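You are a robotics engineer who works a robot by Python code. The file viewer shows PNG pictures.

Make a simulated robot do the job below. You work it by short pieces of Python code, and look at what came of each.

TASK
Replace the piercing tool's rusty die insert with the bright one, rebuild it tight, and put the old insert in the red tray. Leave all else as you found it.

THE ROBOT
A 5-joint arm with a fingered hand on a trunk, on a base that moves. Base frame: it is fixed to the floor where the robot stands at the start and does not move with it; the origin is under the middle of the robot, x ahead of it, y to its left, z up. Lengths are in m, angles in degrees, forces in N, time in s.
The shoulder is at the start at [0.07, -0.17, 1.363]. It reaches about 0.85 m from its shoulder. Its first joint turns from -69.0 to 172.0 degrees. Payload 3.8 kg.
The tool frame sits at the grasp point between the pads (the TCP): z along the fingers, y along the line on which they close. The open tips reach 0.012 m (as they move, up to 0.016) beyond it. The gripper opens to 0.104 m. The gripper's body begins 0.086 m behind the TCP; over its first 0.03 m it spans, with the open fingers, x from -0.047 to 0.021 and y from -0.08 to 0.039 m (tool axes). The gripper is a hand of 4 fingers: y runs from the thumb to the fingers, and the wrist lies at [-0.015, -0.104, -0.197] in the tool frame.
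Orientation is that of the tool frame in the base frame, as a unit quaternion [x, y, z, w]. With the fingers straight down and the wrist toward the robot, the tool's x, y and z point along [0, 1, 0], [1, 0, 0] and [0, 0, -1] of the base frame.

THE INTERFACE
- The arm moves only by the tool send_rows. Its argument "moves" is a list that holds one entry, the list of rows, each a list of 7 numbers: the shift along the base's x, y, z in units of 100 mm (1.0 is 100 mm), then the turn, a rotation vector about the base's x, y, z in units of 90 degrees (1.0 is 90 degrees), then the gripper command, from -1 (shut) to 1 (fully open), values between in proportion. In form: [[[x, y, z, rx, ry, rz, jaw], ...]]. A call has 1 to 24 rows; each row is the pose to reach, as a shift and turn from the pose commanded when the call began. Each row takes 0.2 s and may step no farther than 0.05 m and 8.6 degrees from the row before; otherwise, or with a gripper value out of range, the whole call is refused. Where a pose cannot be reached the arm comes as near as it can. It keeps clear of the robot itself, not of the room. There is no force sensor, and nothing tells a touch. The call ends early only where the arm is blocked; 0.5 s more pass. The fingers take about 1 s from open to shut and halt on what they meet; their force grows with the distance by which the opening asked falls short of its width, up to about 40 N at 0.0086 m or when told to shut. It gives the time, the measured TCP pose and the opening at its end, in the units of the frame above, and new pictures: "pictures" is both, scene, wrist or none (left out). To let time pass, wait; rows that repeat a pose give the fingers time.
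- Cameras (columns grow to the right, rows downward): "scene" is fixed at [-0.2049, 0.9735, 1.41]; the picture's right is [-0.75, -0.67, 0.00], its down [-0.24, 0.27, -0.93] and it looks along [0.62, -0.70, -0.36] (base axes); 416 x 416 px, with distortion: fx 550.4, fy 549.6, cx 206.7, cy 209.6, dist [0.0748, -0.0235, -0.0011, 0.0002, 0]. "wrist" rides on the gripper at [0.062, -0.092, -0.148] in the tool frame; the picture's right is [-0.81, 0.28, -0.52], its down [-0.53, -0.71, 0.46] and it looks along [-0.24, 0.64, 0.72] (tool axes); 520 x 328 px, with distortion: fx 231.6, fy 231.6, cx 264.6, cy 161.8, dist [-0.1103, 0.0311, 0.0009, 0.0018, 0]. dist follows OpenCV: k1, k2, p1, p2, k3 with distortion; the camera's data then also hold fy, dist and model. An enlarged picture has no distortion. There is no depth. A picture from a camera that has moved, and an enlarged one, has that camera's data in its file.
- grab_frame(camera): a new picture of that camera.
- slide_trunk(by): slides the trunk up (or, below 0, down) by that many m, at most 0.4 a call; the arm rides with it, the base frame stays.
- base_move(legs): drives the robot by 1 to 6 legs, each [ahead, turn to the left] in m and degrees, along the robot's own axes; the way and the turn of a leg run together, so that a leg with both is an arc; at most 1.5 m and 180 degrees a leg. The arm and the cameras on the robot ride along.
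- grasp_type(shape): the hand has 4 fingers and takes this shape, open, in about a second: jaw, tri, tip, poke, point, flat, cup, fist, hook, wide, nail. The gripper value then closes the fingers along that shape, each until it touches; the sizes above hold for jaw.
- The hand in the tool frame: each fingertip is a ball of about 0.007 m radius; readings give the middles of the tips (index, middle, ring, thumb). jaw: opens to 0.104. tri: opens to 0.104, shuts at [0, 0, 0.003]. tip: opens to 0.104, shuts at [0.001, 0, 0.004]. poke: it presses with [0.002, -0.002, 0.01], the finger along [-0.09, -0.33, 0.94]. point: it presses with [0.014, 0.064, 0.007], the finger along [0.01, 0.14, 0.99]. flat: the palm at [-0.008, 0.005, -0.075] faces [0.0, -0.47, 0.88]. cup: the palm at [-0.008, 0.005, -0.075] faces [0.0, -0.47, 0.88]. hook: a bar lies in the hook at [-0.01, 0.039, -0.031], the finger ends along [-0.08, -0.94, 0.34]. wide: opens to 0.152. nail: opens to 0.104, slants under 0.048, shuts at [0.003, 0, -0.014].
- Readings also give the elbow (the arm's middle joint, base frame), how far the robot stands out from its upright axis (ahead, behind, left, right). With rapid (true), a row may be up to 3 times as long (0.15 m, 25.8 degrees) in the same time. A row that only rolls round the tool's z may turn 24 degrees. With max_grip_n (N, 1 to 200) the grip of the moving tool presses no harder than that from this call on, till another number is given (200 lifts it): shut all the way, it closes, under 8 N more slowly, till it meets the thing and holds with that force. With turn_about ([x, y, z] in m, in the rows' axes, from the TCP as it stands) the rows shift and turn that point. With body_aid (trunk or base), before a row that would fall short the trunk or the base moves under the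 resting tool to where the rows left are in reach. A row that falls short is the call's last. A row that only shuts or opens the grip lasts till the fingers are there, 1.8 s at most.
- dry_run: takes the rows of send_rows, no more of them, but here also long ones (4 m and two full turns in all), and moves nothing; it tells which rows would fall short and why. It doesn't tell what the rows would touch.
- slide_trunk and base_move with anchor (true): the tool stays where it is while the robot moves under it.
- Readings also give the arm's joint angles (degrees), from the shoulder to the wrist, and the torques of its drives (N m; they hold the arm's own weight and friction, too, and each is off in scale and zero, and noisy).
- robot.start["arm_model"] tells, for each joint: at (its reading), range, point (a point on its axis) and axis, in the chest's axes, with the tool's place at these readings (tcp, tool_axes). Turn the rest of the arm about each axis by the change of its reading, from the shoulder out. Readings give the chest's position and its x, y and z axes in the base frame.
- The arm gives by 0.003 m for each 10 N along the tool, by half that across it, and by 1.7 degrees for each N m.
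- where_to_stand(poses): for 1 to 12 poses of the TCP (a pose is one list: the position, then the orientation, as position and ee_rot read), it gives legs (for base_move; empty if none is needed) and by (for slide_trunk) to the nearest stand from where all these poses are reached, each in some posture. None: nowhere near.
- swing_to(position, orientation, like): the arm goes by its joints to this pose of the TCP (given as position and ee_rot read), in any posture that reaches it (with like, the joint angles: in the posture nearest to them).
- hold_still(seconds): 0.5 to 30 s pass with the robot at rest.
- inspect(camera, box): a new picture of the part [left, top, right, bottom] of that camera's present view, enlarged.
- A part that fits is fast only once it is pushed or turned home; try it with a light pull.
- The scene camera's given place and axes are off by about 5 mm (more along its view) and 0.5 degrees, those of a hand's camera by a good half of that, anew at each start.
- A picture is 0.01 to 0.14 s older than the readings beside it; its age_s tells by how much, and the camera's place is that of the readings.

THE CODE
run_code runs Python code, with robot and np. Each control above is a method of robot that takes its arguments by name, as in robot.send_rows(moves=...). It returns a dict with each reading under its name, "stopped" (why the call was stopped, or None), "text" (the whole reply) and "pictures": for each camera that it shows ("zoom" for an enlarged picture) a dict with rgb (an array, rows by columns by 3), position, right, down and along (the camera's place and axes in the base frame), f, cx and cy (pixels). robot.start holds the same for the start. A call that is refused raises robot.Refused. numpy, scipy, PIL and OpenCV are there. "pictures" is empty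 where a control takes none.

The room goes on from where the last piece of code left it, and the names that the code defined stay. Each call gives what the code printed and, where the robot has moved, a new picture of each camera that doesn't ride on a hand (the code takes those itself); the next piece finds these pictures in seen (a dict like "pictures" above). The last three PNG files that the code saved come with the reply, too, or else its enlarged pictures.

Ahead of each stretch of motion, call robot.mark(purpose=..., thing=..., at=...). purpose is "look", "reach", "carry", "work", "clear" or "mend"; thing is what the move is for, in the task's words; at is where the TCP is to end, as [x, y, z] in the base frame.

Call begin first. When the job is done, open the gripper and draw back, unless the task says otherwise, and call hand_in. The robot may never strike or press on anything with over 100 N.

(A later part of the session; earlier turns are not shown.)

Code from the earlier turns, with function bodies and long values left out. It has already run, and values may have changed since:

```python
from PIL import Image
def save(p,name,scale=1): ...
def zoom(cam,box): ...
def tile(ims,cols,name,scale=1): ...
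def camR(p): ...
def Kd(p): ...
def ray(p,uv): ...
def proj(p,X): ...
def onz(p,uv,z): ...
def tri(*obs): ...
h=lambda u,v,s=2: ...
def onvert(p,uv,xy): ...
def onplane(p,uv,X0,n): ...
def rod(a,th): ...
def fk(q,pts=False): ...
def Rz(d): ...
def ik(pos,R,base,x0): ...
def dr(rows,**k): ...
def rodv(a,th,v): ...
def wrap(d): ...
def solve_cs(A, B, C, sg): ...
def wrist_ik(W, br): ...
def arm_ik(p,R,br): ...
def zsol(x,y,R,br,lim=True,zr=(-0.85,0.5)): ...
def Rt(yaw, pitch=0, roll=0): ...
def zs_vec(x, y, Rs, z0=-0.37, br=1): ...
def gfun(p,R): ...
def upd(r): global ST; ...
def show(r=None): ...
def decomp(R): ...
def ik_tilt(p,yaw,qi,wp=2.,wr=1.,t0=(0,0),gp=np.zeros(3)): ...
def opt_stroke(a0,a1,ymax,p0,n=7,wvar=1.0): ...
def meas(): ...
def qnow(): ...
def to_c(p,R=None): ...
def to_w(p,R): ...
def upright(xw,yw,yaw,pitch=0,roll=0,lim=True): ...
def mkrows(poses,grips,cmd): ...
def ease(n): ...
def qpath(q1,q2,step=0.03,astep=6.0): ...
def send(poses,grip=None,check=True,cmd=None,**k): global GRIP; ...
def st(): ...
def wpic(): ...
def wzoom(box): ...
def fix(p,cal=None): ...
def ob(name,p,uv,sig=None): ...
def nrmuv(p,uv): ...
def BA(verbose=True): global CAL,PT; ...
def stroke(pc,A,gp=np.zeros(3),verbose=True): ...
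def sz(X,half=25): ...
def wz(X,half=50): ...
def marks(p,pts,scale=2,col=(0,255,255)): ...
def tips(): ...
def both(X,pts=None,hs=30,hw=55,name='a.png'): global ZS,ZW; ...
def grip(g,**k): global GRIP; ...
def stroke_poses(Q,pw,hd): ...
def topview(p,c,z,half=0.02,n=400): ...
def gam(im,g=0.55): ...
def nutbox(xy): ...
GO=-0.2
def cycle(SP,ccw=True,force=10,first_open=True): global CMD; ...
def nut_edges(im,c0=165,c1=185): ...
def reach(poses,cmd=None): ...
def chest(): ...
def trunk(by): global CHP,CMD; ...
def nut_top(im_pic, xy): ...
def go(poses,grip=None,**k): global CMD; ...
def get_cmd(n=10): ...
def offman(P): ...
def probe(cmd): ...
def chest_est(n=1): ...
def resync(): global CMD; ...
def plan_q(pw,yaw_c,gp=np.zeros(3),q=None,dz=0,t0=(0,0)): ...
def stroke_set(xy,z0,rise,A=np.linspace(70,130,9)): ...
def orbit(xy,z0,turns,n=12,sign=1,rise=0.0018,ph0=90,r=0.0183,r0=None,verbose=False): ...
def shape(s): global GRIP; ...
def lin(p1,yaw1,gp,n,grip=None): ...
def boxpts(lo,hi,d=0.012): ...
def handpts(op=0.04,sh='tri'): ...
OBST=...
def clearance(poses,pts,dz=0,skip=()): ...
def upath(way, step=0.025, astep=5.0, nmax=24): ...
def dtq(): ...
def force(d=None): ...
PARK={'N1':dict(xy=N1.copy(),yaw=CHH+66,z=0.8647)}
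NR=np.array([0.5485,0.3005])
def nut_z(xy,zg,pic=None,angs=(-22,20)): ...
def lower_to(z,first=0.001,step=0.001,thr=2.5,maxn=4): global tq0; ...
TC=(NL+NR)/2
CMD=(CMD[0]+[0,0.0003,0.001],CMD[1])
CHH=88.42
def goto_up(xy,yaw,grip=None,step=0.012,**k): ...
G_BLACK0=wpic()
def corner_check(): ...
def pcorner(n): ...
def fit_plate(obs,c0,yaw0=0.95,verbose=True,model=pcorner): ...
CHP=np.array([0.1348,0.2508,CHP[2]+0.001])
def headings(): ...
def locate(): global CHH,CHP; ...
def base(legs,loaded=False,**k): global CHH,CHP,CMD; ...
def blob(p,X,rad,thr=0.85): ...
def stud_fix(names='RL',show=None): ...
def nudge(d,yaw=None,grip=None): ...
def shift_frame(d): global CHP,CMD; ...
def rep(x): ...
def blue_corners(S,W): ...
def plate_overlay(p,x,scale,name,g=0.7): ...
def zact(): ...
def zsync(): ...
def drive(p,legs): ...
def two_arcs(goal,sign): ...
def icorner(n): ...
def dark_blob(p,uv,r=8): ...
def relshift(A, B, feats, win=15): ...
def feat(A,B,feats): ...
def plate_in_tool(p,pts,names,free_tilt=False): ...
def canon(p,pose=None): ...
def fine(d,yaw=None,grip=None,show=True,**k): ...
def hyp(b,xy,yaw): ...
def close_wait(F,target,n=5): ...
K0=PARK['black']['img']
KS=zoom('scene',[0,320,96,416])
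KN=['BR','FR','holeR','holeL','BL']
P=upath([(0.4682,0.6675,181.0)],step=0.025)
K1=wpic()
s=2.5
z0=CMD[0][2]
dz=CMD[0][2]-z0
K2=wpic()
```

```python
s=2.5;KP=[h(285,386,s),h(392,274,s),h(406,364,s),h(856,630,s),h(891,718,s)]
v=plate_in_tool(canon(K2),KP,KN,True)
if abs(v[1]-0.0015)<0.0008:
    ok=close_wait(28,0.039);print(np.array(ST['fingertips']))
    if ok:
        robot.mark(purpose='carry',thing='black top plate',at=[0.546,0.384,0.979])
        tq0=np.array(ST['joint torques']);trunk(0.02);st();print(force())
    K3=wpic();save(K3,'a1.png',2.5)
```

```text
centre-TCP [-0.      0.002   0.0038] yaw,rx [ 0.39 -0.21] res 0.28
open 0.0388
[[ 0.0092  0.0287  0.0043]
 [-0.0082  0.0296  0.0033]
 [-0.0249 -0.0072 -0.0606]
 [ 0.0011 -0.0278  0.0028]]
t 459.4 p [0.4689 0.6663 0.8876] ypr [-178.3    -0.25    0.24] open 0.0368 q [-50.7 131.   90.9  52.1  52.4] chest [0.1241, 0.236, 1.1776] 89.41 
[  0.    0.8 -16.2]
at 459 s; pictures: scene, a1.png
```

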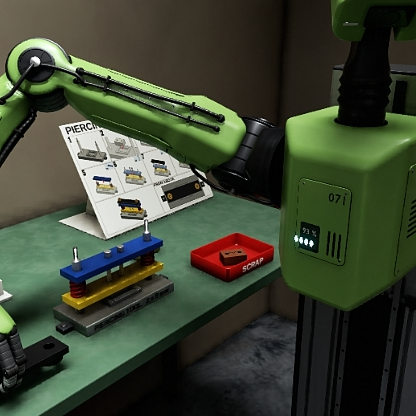

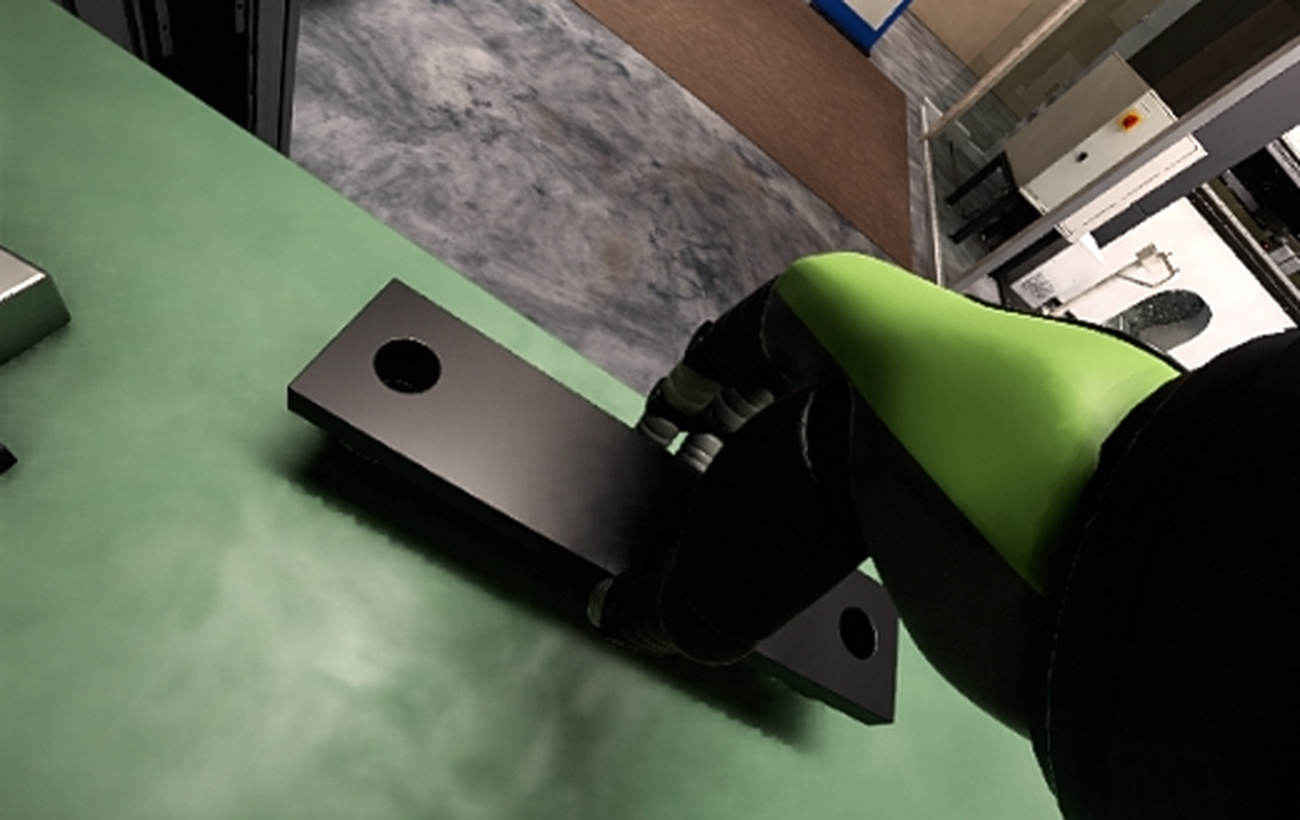

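```python
s=2.5;KP=[h(287,386,s),h(394,277,s),h(407,365,s),h(858,633,s),h(893,722,s)]
v=plate_in_tool(canon(K3),KP,KN,True)
b=drive((CHP[0],CHP[1],CHH),[[-0.283,0]])[-1];print(b,hyp(b,[0.546,0.384],181),to_c(CMD[0]))
trunk(1.05-zact());base([[-0.283,0]],loaded=True);resync();st()
K4=wpic();save(K4,'a1.png',2.5)
P=upath([(0.5468,0.3832,181.0)],step=0.016);print(np.array([p for p,R in P]));print(stud_fix('R'))
```

```text
centre-TCP [0.0001 0.002  0.0033] yaw,rx [-0.38  0.74] res 0.29
[ 0.1204 -0.049  89.4092] (array([ 0.437, -0.421]), (-0.2956, array([-56.7, 127. ,  74.2,  64.7,  46.9]))) [ 0.4358 -0.3395 -0.2852]
headings [89.67 89.77 89.7 ] est [ 0.1218 -0.0465  1.339 ] chest [ 0.123  -0.0481  1.3405] CHP [ 0.1223 -0.047   1.3374]
resync: dp [ 0.0007 -0.002  -0.0037] drot [-0.03  0.03 -0.12] off [ 0.0007 -0.0003] chest est-CHP [-0.0005  0.0005  0.0017] [ 0.0007 -0.0011  0.0031]
t 464.0 p [0.4642 0.3857 1.0501] ypr [-178.06   -0.      0.16] open 0.0362 q [-50.8 131.   91.   51.9  52.4] chest [0.123, -0.0481, 1.3405] 89.71 
[[0.4739 0.3849 1.0432]
 [0.4878 0.3845 1.0377]
 [0.5045 0.3842 1.0334]
 [0.5217 0.3838 1.0315]
 [0.5366 0.3834 1.0317]
 [0.5468 0.3832 1.0329]]
stud R dia 0.0091 true hand - read hand [ 0.0012 -0.0003] -> TCP [0.4654 0.3854] cmd [0.4648 0.3851]
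{'R': array([ 0.0012, -0.0003])}
at 464 s; pictures: scene, a1.png
```

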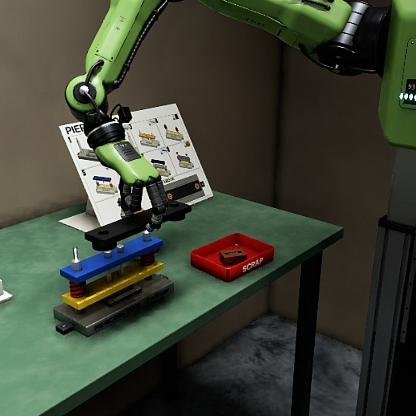

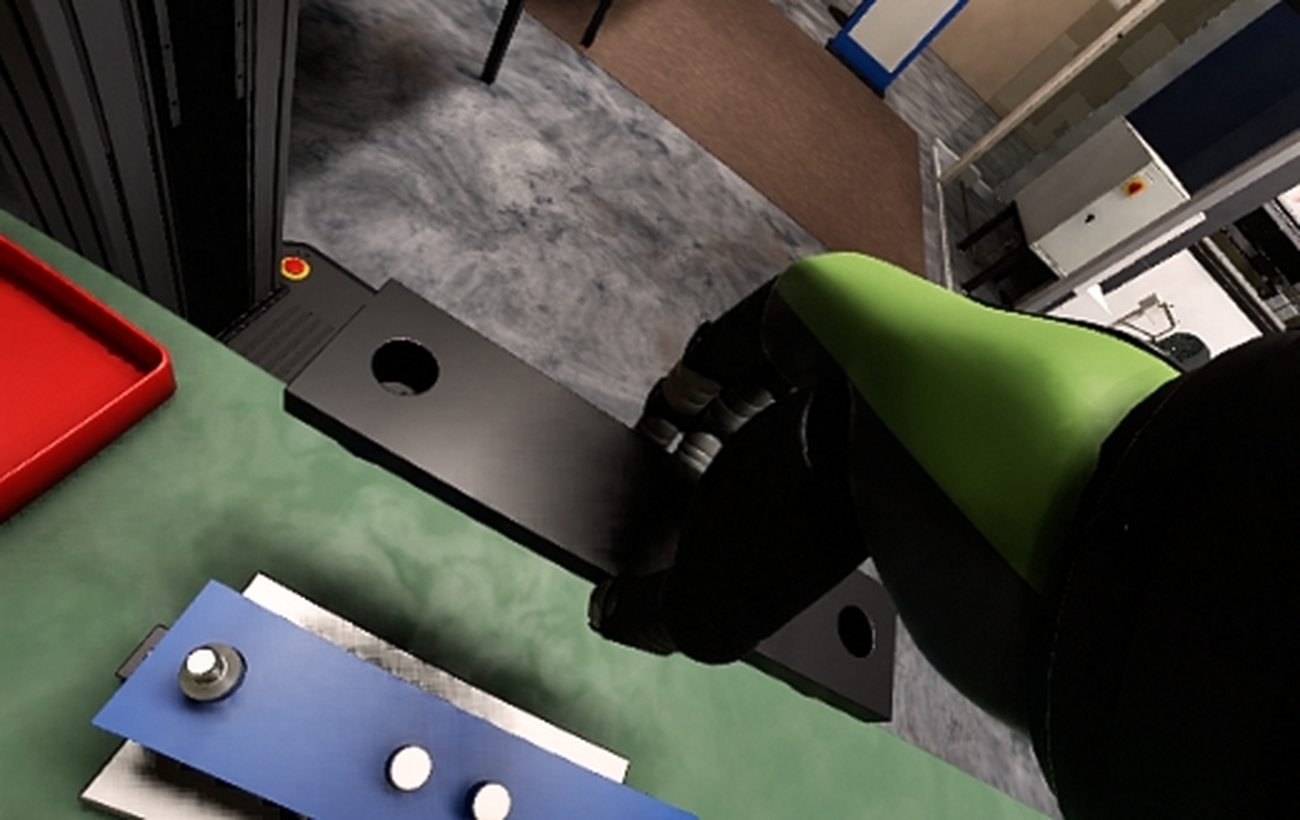

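```python
s=2.5;KP=[h(285,389,s),h(392,279,s),h(405,367,s),h(857,631,s),h(891,720,s)]
v=plate_in_tool(canon(K4),KP,KN,True)
P=upath([(0.5463,0.3835,180.95-0.7*v[3])],step=0.016);go(P);st();print(zact())
YS=sz([*TC,1.01],62);K5=wpic()
Image.fromarray(gam(marks(YS,None,2.5),0.55)).save('a1.png');Image.fromarray(gam(marks(K5,None,2.5),0.7)).save('a2.png')
```

```text
centre-TCP [0.     0.0019 0.0027] yaw,rx [-0.    0.74] res 0.52
t 465.7 p [0.5465 0.3792 1.035 ] ypr [-178.86    0.24    0.25] open 0.0359 q [-57.7 126.4  75.   62.9  46.2] chest [0.122, -0.0491, 1.3439] 89.71 
1.0356665941840528
at 466 s; pictures: scene, a1.png, a2.png
```

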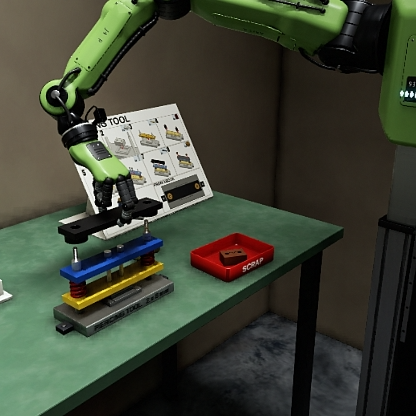

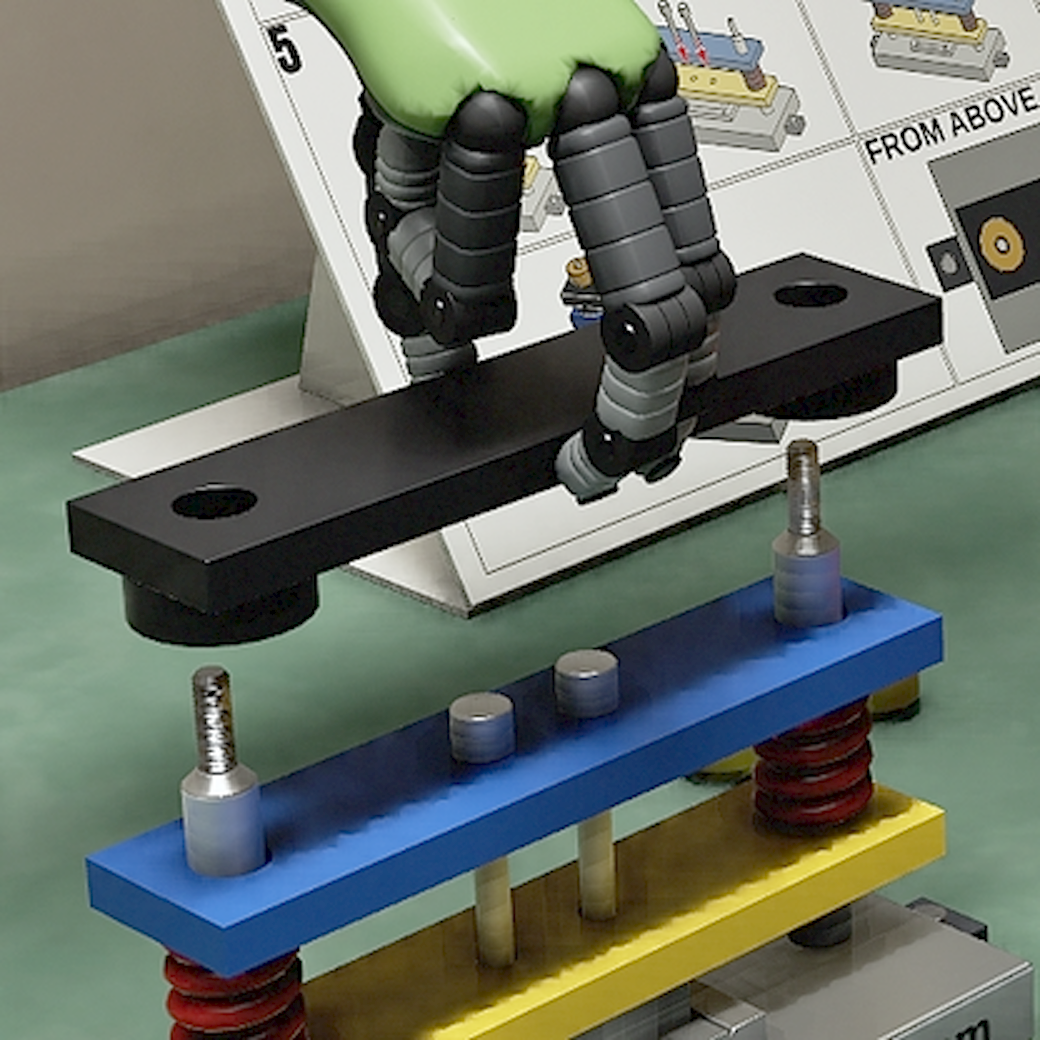

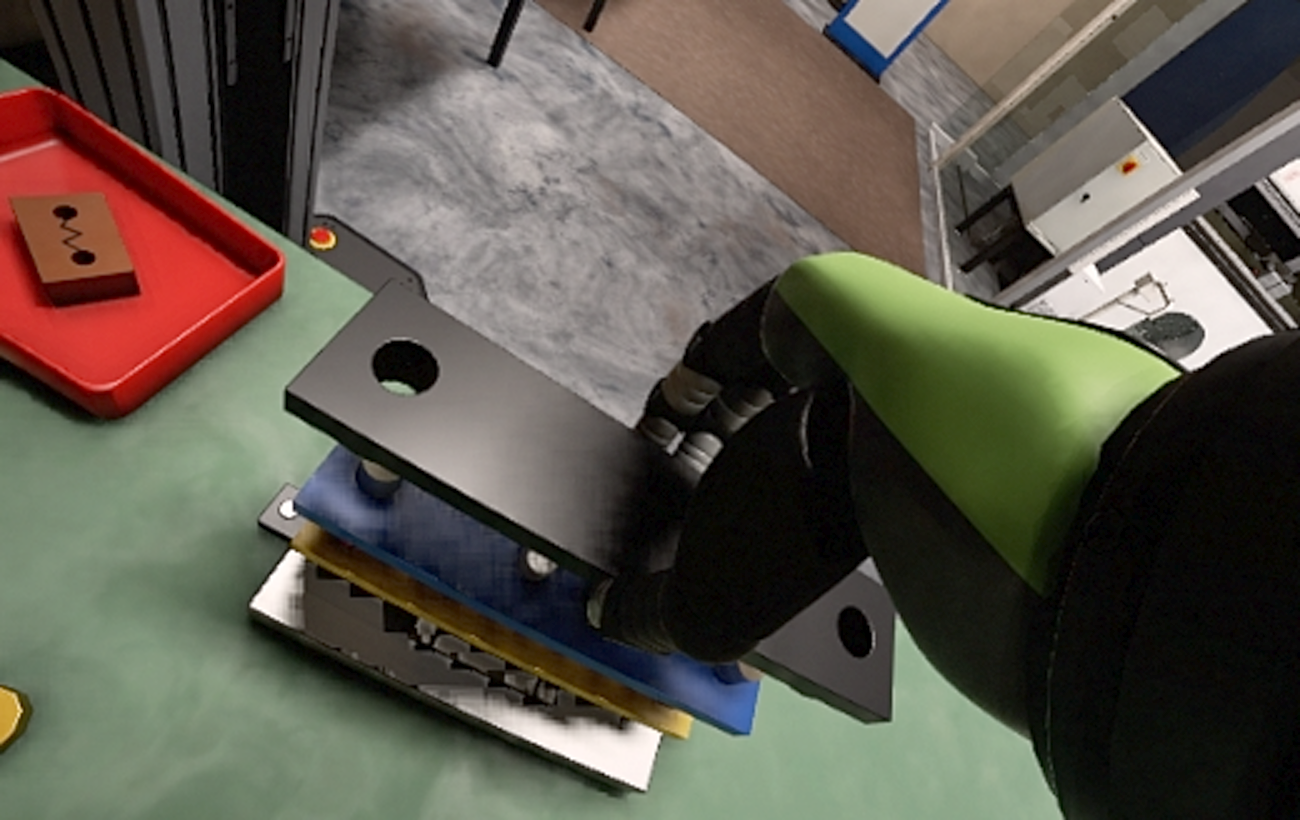

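```python
s=2.5;Kc=canon(K5)
so=[(YS,'FL',h(204,563,s)),(YS,'BL',h(66,502,s)),(YS,'FR',h(941,297,s)),(YS,'BR',h(803,252,s)),(YS,'FRb',h(943,342,s)),(YS,'holeL',h(215,501,s)),(YS,'holeR',h(810,294,s))]
wo=[(Kc,'BR',h(286,389,s)),(Kc,'FR',h(392,279,s)),(Kc,'holeR',h(405,367,s)),(Kc,'holeL',h(856,631,s)),(Kc,'BL',h(891,720,s))]
x=fit_plate(so+wo,[0.546,0.385,1.038]);rep(x)
xs=fit_plate(so,[0.546,0.385,1.038]);rep(xs)
v=plate_in_tool(Kc,[o[2] for o in wo],[o[1] for o in wo],True)
for n,uv in (('BR',h(293,501,s)),('BL',h(751,733,s))): print('blue',n,onz(fix(Kc),uv,0.9585))
for n,uv in (('BL',h(86,860,s)),('FR',h(943,613,s)),('FL',h(226,927,s))): print('blue (scene)',n,onz(fix(YS),uv,0.9585))
print(CMD[0],to_w(*fk(qnow()))[0],chest_est(),CHP)
```

```text
plate top centre [0.5468 0.381  1.0385] rx(L up) ry(front up) yaw [0.46 0.37 1.14] res mm 0.73 [0.5 0.4 0.3 0.5 0.6 0.8 0.3 0.7 0.6 0.3 0.3 0.7]
hole L bottom - stud [-0.0007 -0.004 ] z 1.0272
hole R bottom - stud [-0.0001 -0.0044] z 1.0258
tips in plate [[-0.0287 -0.0104 -0.0072]
 [-0.0299  0.0063 -0.0072]
 [ 0.0034  0.0242  0.0625]
 [ 0.0275 -0.0029 -0.006 ]]
plate top centre [0.5541 0.3752 1.035 ] rx(L up) ry(front up) yaw [0.11 0.16 0.41] res mm 0.52 [0.4 0.2 0.3 0.3 0.4 0.6 0.1]
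hole L bottom - stud [ 0.0078 -0.0099] z 1.0232
hole R bottom - stud [ 0.0062 -0.0103] z 1.0229
tips in plate [[-0.0359 -0.0048 -0.0037]
 [-0.0373  0.0118 -0.0036]
 [-0.004   0.0297  0.0661]
 [ 0.0202  0.0033 -0.0027]]
centre-TCP [-0.0001  0.0018  0.0024] yaw,rx [-0.08  0.81] res 0.31
blue BR [0.5721 0.2808 0.9585]
blue BL [0.5674 0.4894 0.9585]
blue (scene) BL [0.5675 0.4903 0.9585]
blue (scene) FR [0.524  0.2794 0.9585]
blue (scene) FL [0.5207 0.4885 0.9585]
[0.5463 0.3835 1.0333] [0.5461 0.3827 1.0298] [ 0.1227 -0.0504  1.3426] [ 0.1223 -0.047   1.3374]
at 466 s; pictures: none, as the robot has not moved
```

```python
nudge([0.0003,0.0042]);st();print(CMD[0])
K6=wpic();Kc=canon(K6);YS=sz([*TC,1.01],62)
Image.fromarray(gam(marks(YS,None,2.5),0.55)).save('a1.png');Image.fromarray(gam(marks(K6,None,2.5),0.7)).save('a2.png')
```

```text
t 466.5 p [0.5469 0.3845 1.0435] ypr [-178.86    0.24    0.25] open 0.0359 q [-57.1 126.9  74.2  64.   46.9] chest [0.1219, -0.0492, 1.3439] 89.71 
[0.5466 0.3877 1.0408]
at 466 s; pictures: scene, a1.png, a2.png
```

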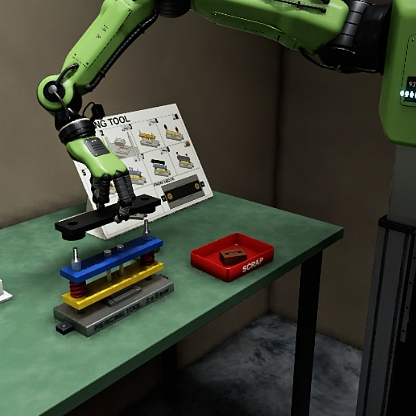

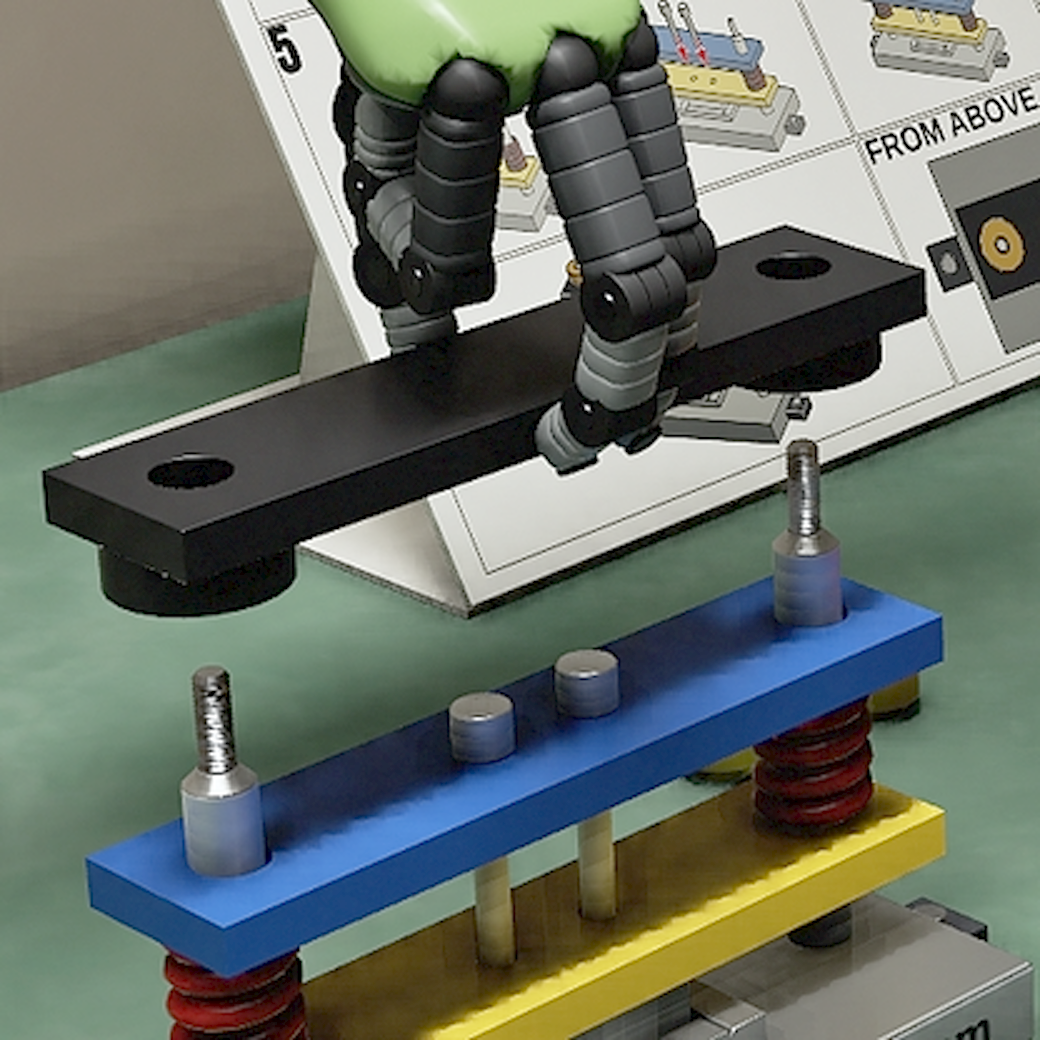

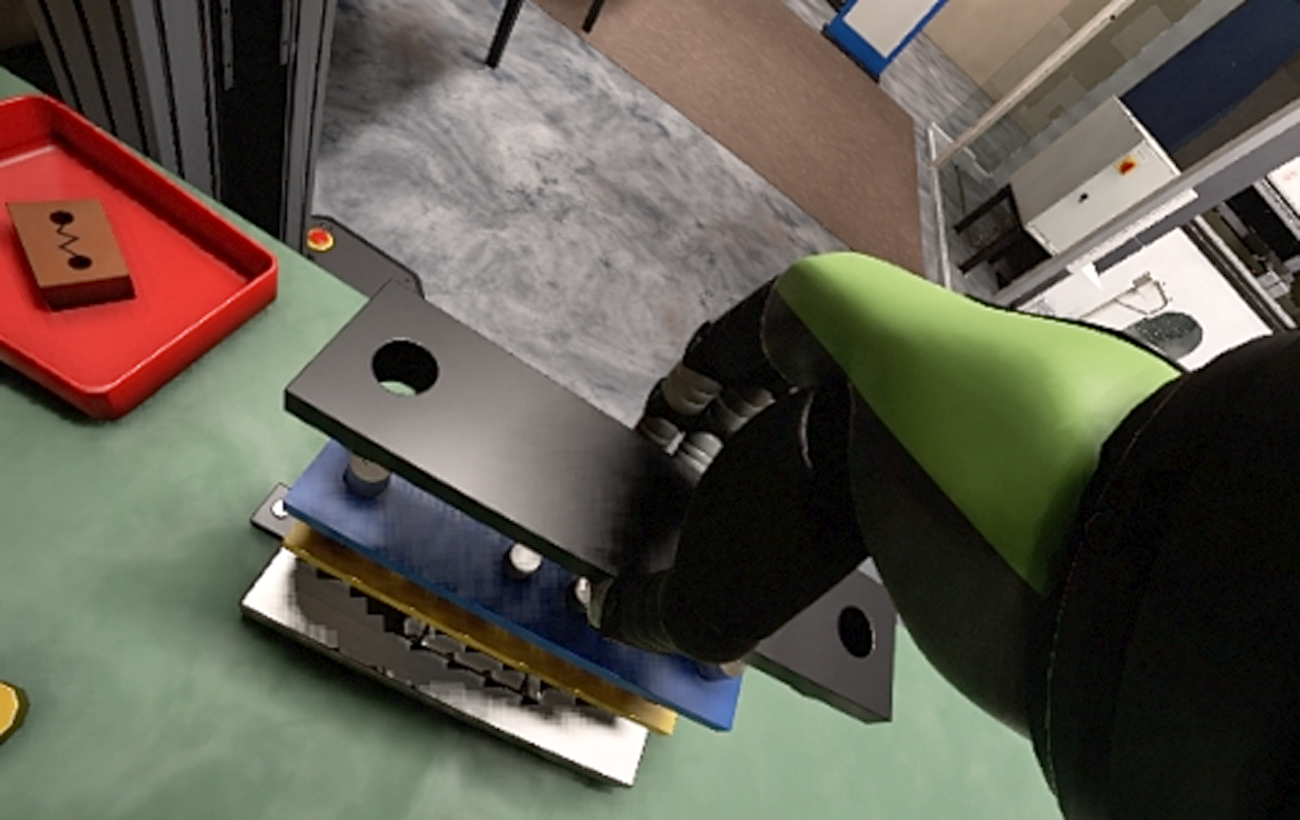

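```python
so=[(YS,'FL',h(183,532,s)),(YS,'BL',h(43,471,s)),(YS,'FR',h(923,270,s)),(YS,'BR',h(786,225,s)),(YS,'FRb',h(925,315,s)),(YS,'holeL',h(191,471,s)),(YS,'holeR',h(794,265,s))]
wo=[(Kc,'BR',h(286,389,s)),(Kc,'FR',h(392,279,s)),(Kc,'holeR',h(405,367,s)),(Kc,'holeL',h(856,631,s)),(Kc,'BL',h(891,720,s))]
x=fit_plate(so+wo,[0.546,0.385,1.038]);rep(x)
for n,uv in (('BR',h(283,503,s)),('BL',h(731,729,s))): print('blue',n,onz(fix(Kc),uv,0.9585))
if np.linalg.norm(x[:2]-TC)<0.002:
    tq0=np.array(ST['joint torques'])
    for zt_ in (1.005,0.987):
        trunk(zt_-zact());f=force();print(zact().round(4),f)
        if f[2]>4: break
    st()
    K7=wpic();YS=sz([*TC,0.97],62)
    Image.fromarray(gam(marks(YS,None,2.5),0.55)).save('a1.png');Image.fromarray(gam(marks(K7,None,2),0.7)).save('a2.png')
```

```text
plate top centre [0.5469 0.386  1.0468] rx(L up) ry(front up) yaw [0.53 0.2  1.2 ] res mm 0.74 [0.3 0.8 0.5 0.7 0.6 0.7 0.7 0.8 0.7 0.4 0.4 0.5]
hole L bottom - stud [-0.0007  0.001 ] z 1.0356
hole R bottom - stud [0.0001 0.0007] z 1.034
tips in plate [[-0.0284 -0.0101 -0.0069]
 [-0.0295  0.0066 -0.0069]
 [ 0.0039  0.0245  0.0627]
 [ 0.0278 -0.0027 -0.0058]]
blue BR [0.5724 0.2822 0.9585]
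blue BL [0.5675 0.4898 0.9585]
1.0051 [-0.8  0.6  0.4]
0.9863 [-2.4  1.6 -2.5]
t 468.5 p [0.5467 0.3847 0.986 ] ypr [-179.03   -0.08   -0.24] open 0.0356 q [-56.7 126.6  74.3  64.3  46.8] chest [0.1222, -0.0503, 1.2842] 89.71
at 469 s; pictures: scene, a1.png, a2.png
```

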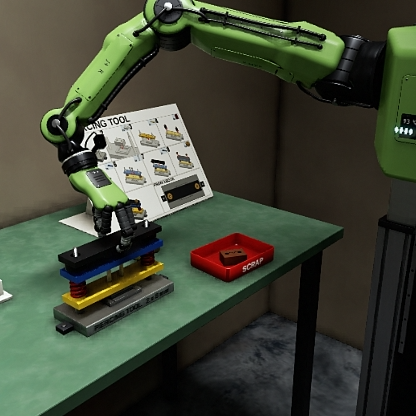

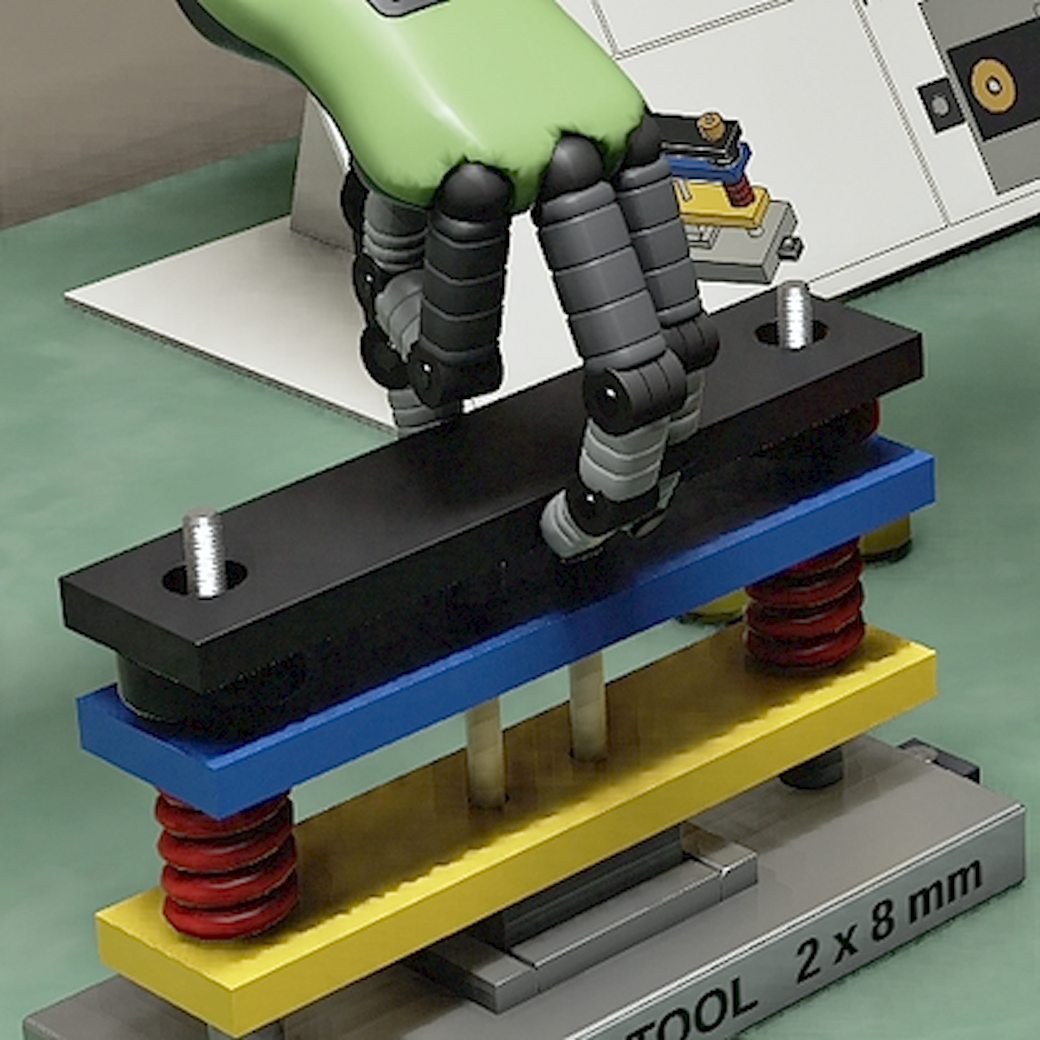

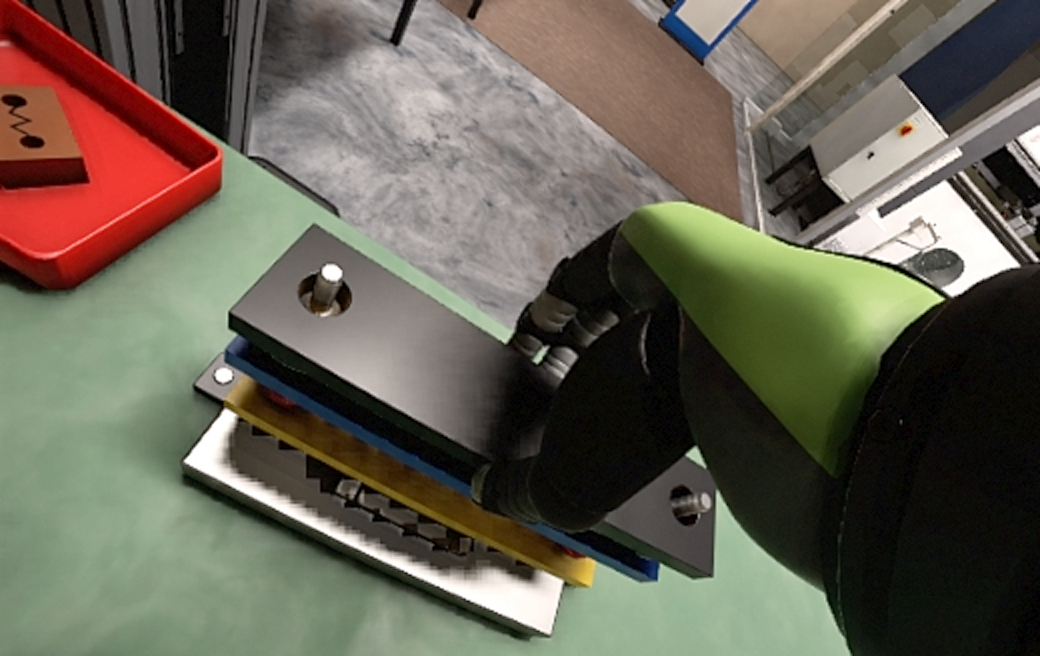

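```python
trunk(-0.0105);f=force();print(zact(),f)
if f[2]>4:
    robot.mark(purpose='clear',thing='black top plate',at=[0.547,0.385,1.04])
    grip(0.3);st()
YS=sz([*TC,0.95],62);K8=wpic()
Image.fromarray(gam(marks(YS,None,2.5),0.55)).save('a1.png');tile([gam(marks(K8,None,2),0.6),gam(marks(G_BLACK0,None,2),0.6)],1,'a2.png')
```

```text
0.9781976726626747 [-0.8 -2.2  6.5]
t 470.7 p [0.5463 0.3849 0.9748] ypr [-179.03    0.16   -0.32] open 0.0665 q [-56.7 126.7  74.4  63.9  46.8] chest [0.1207, -0.0513, 1.2752] 89.71
at 471 s; pictures: scene, a1.png, a2.png
```

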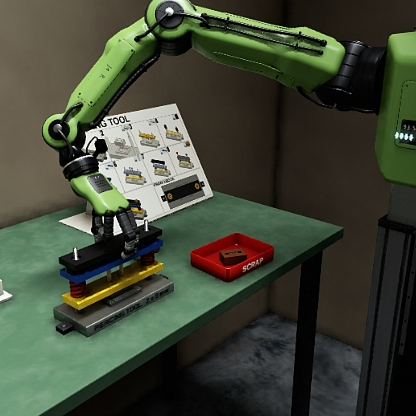

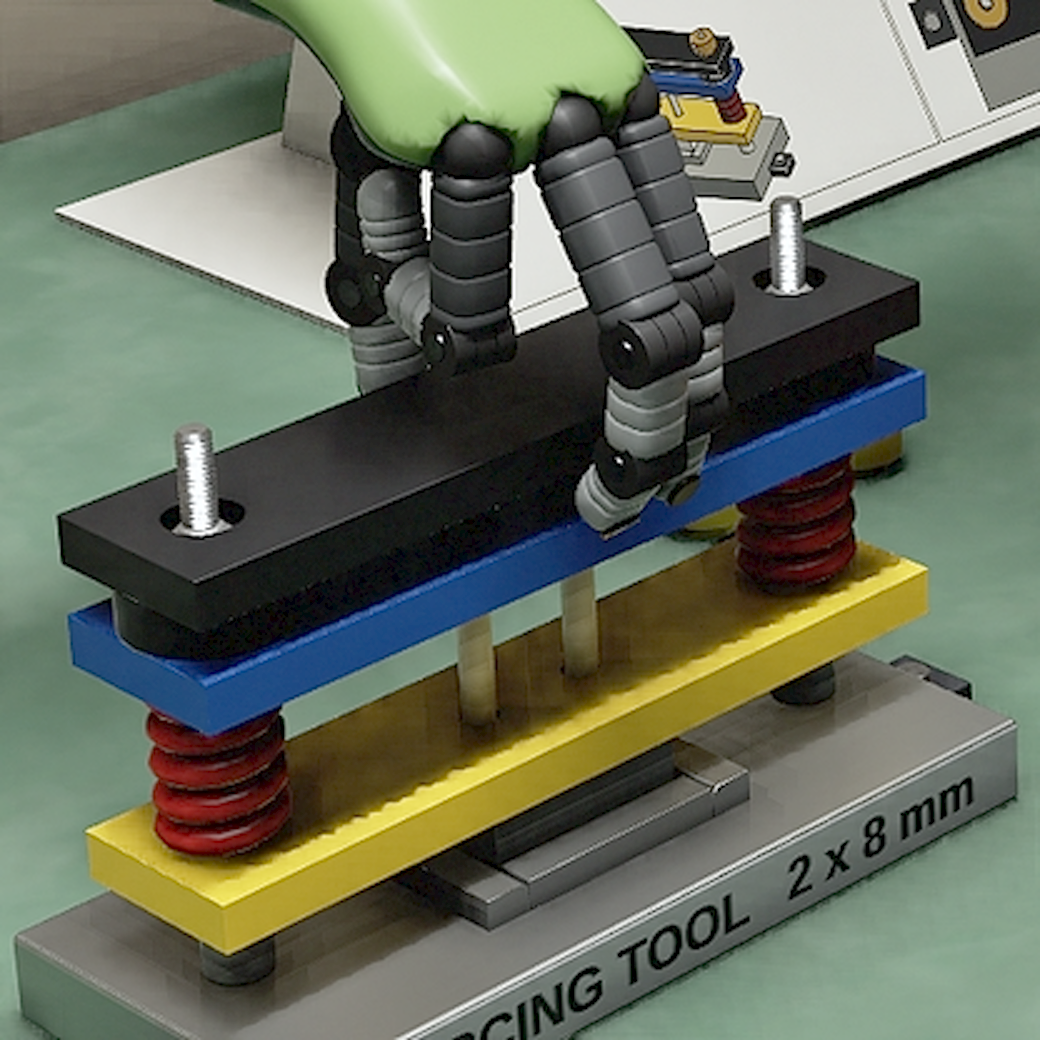

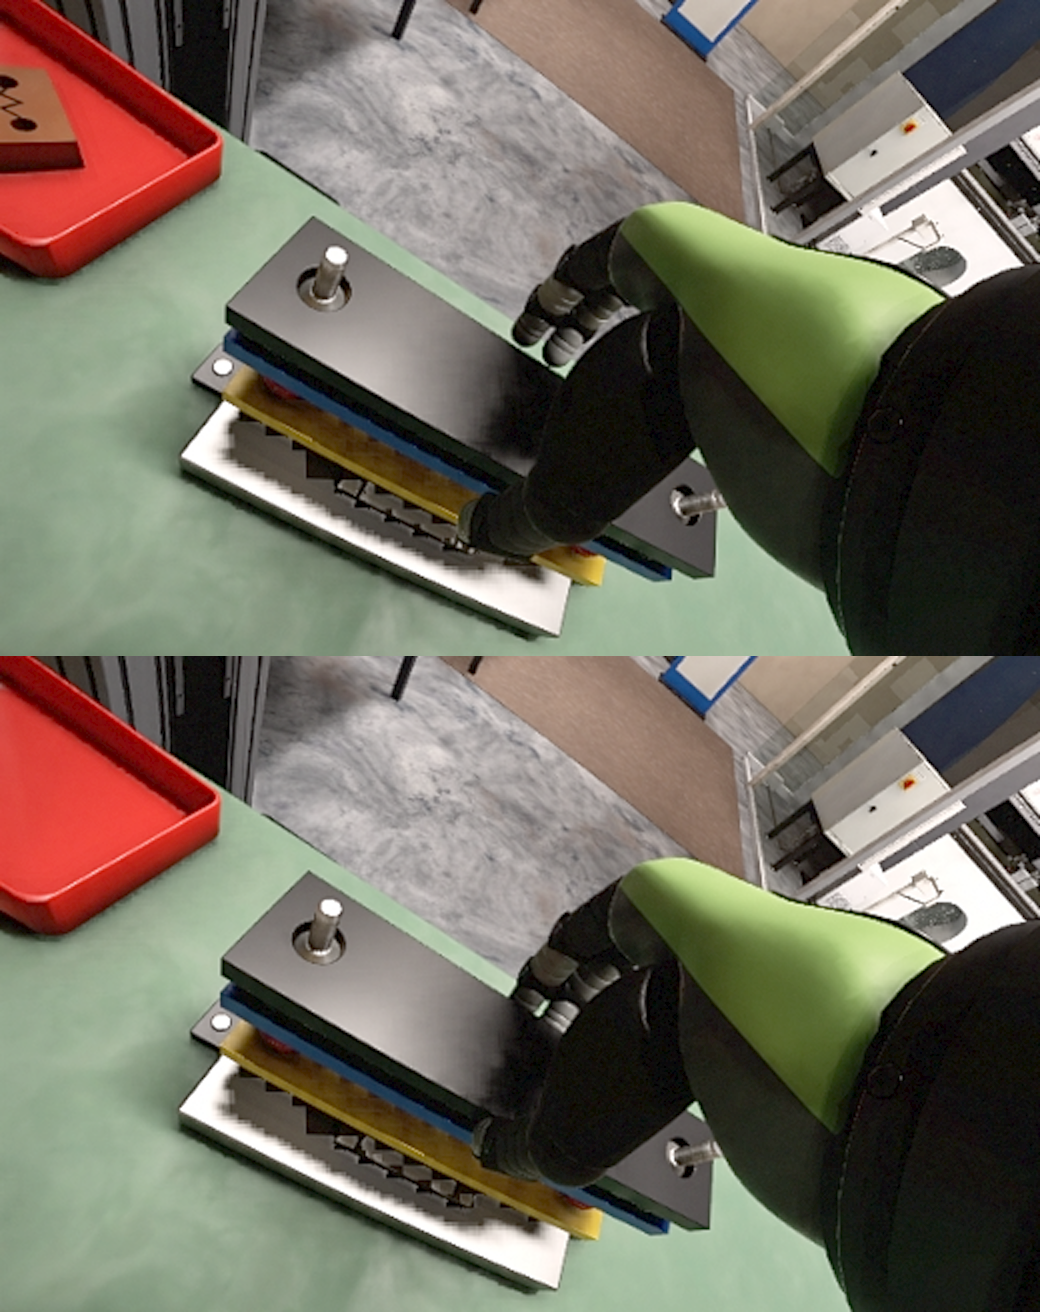

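```python
locate();zsync();resync();trunk(1.035-CMD[0][2]);zsync()
OBST.pop('black',None);OBST['stack']=([0.52,0.278,0.85],[0.574,0.492,0.983])
robot.mark(purpose='reach',thing='right brass nut',at=[0.667,0.172,0.8647])
base([[-0.154-CHP[1],0]]);zsync();st();print(stud_fix('R'))
for n,X in (('N1',[0.6705,0.2255]),('N2',[0.667,0.172])):
    for a in (55,60,66,72): print(n,a,hyp(np.r_[CHP[:2],CHH],X,CHH+a))
for a in (70,74,90,100,110,128): print('NR',a,hyp(np.r_[CHP[:2],CHH],NR,CHH+a))
NS=sz([0.669,0.2,0.86],26);Image.fromarray(gam(marks(NS,[[0.6705,0.2255,0.866],[0.667,0.172,0.866]],2.5),0.7)).save('a1.png')
tile([gam(marks(PARK[n]['img'],None,1040/PARK[n]['img']['rgb'].shape[1]),0.7) for n in ('N1','N2')],1,'a2.png')
```

```text
headings [89.81 89.74 89.6 ] est [ 0.1223 -0.0507  1.2728] chest [ 0.1207 -0.0513  1.2752] CHP [ 0.122  -0.0509  1.2698]
resync: dp [-0.0006 -0.0031 -0.0013] drot [ 0.32 -0.23 -0.04] off [ 0.0007 -0.0003] chest est-CHP [ 0.0003  0.0002 -0.0012] [-0.0013 -0.0004  0.0012]
headings [89.71 89.79 90.1 ] est [ 0.1217 -0.1526  1.3314] chest [ 0.1205 -0.1538  1.3309] CHP [ 0.1215 -0.1529  1.3302]
resync: dp [0.0002 0.0002 0.0028] drot [-0.1   0.27  0.1 ] off [ 0.0007 -0.0003] chest est-CHP [0.0002 0.0004 0.0012] [-0.001  -0.0009  0.0007]
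t 473.6 p [0.5454 0.2838 1.0361] ypr [-179.03   -0.16   -0.33] open 0.0665 q [-56.5 126.7  74.1  64.6  46.9] chest [0.1205, -0.1538, 1.3309] 89.81 
stud R dia 0.0057 true hand - read hand [ 0.0008 -0.0014] -> TCP [0.5462 0.2824] cmd [0.5452 0.2833]
{'R': array([ 0.0008, -0.0014])}
N1 55 (array([ 0.38 , -0.548]), (-0.3487, array([-57.1, 106.3,  63.5,  57.4,  60.1])))
N1 60 (array([ 0.38 , -0.548]), (-0.3394, array([-58. , 107.9,  61.5,  61.7,  57. ])))
N1 66 (array([ 0.38 , -0.548]), (-0.3287, array([-59.1, 109.9,  59.1,  66.8,  53.2])))
N1 72 (array([ 0.38 , -0.548]), (-0.3189, array([-60.5, 112. ,  56.6,  71.5,  49.3])))
N2 55 (array([ 0.327, -0.544]), (-0.4002, array([-60.8, 100.1,  67.2,  52.9,  52.9])))
N2 60 (array([ 0.327, -0.544]), (-0.3933, array([-62. , 101.9,  65.6,  56.6,  49.9])))
N2 66 (array([ 0.327, -0.544]), (-0.3857, array([-63.4, 104.1,  63.7,  60.8,  46.1])))
N2 72 (array([ 0.327, -0.544]), (-0.3791, array([-65.1, 106.3,  61.9,  64.7,  42.2])))
NR 70 (array([ 0.455, -0.426]), (-0.2894, array([-50.5, 121.7,  79. ,  52.6,  64. ])))
NR 74 (array([ 0.455, -0.426]), (-0.2823, array([-50.9, 122.9,  77.5,  56.1,  61.6])))
NR 90 (array([ 0.455, -0.426]), (-0.2598, array([-53.5, 128.2,  71.1,  68.9,  50.8])))
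NR 100 (array([ 0.455, -0.426]), (-0.2566, array([-56.7, 131.6,  67.2,  75.2,  43.1])))
NR 110 (array([ 0.455, -0.426]), (-0.2666, array([-61.3, 134.9,  63.3,  79.7,  34.4])))
NR 128 (array([ 0.455, -0.426]), None)
at 474 s; pictures: scene, a1.png, a2.png
```

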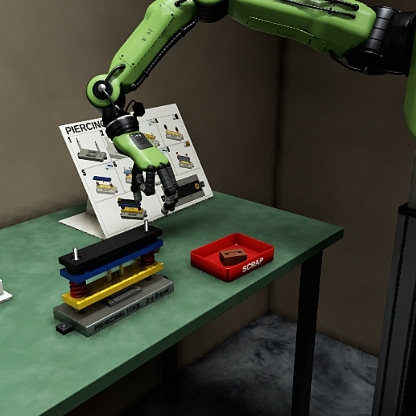

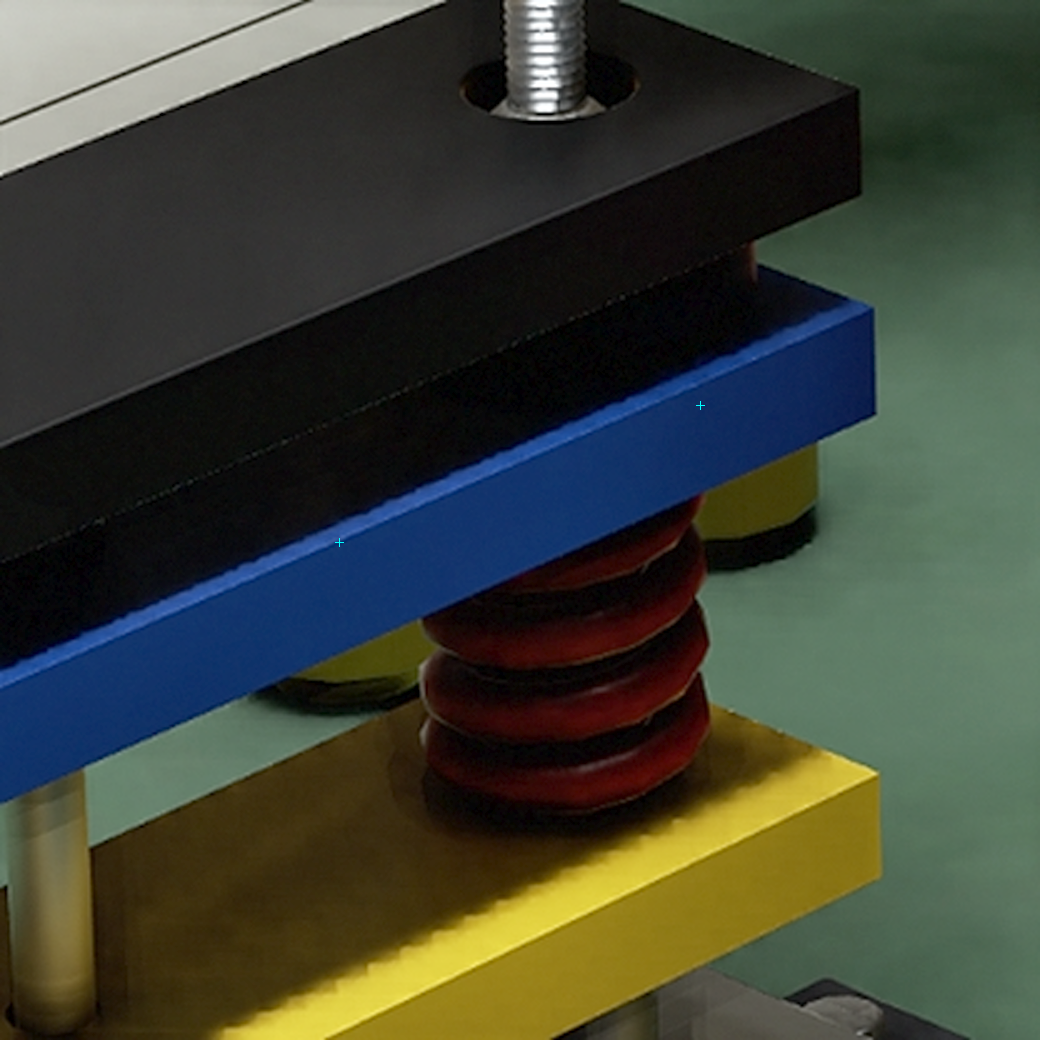

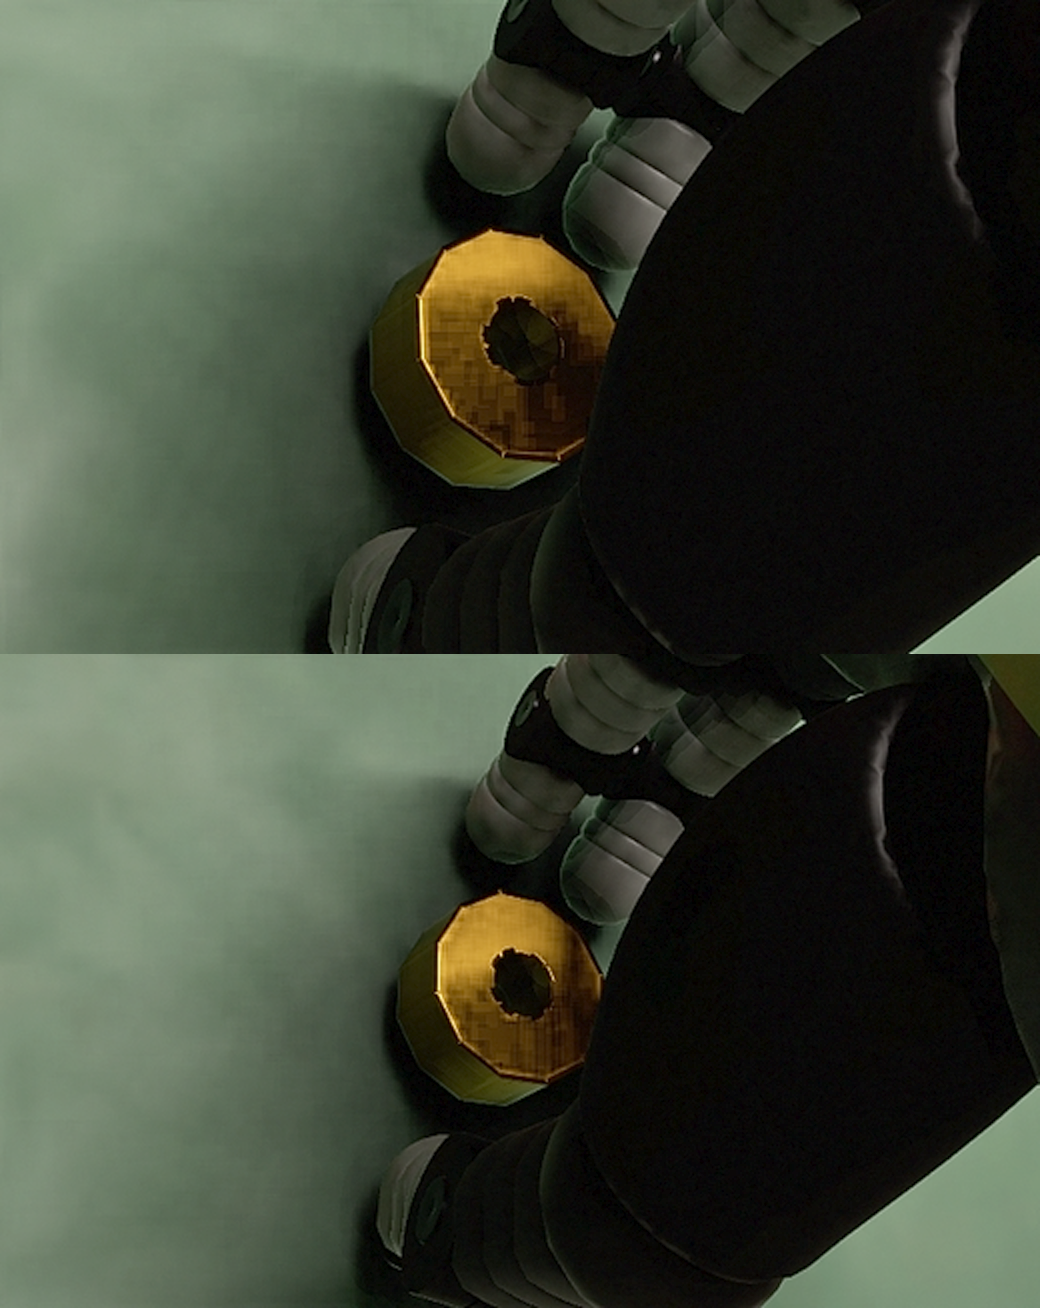

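```python
way=[(0.61,0.262,CHH+78),(0.6668,0.1722,CHH+60)]
P=upath(way,step=0.025);print(np.array([p for p,R in P]));c=clearance(P,handpts(0.06));print(c,reach(P))
if c[0][0]>0.012:
    go(P,grip=GO);zsync();trunk(0.885-CMD[0][2]);zsync();st()
    NW=wz([0.667,0.172,0.866],45);Image.fromarray(gam(marks(NW,None,2),0.7)).save('a1.png')
```

```text
[[0.5596 0.2804 1.033 ]
 [0.5796 0.2754 1.0296]
 [0.6022 0.2666 1.0231]
 [0.6217 0.2525 1.0097]
 [0.6361 0.2351 0.9922]
 [0.6469 0.2168 0.9745]
 [0.6555 0.199  0.9588]
 [0.6621 0.1836 0.9464]
 [0.6668 0.1722 0.9378]]
((0.0091, 'postR', 2), np.float64(0.0768)) every row is in reach
at 474 s; pictures: scene
```

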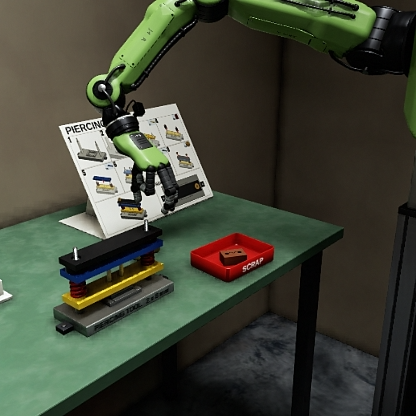

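```python
OBST.pop('postL',None);OBST.pop('postR',None)
c=clearance(P,handpts(0.06));print(c)
if c[0][0]>0.011:
    go(P,grip=GO);zsync();trunk(0.885-CMD[0][2]);zsync();st()
    NW=wz([0.667,0.172,0.866],45);Image.fromarray(gam(marks(NW,None,2),0.7)).save('a1.png')
```

```text
((0.0092, 'studR', 2), np.float64(0.0768))
at 474 s; pictures: none, as the robot has not moved
```

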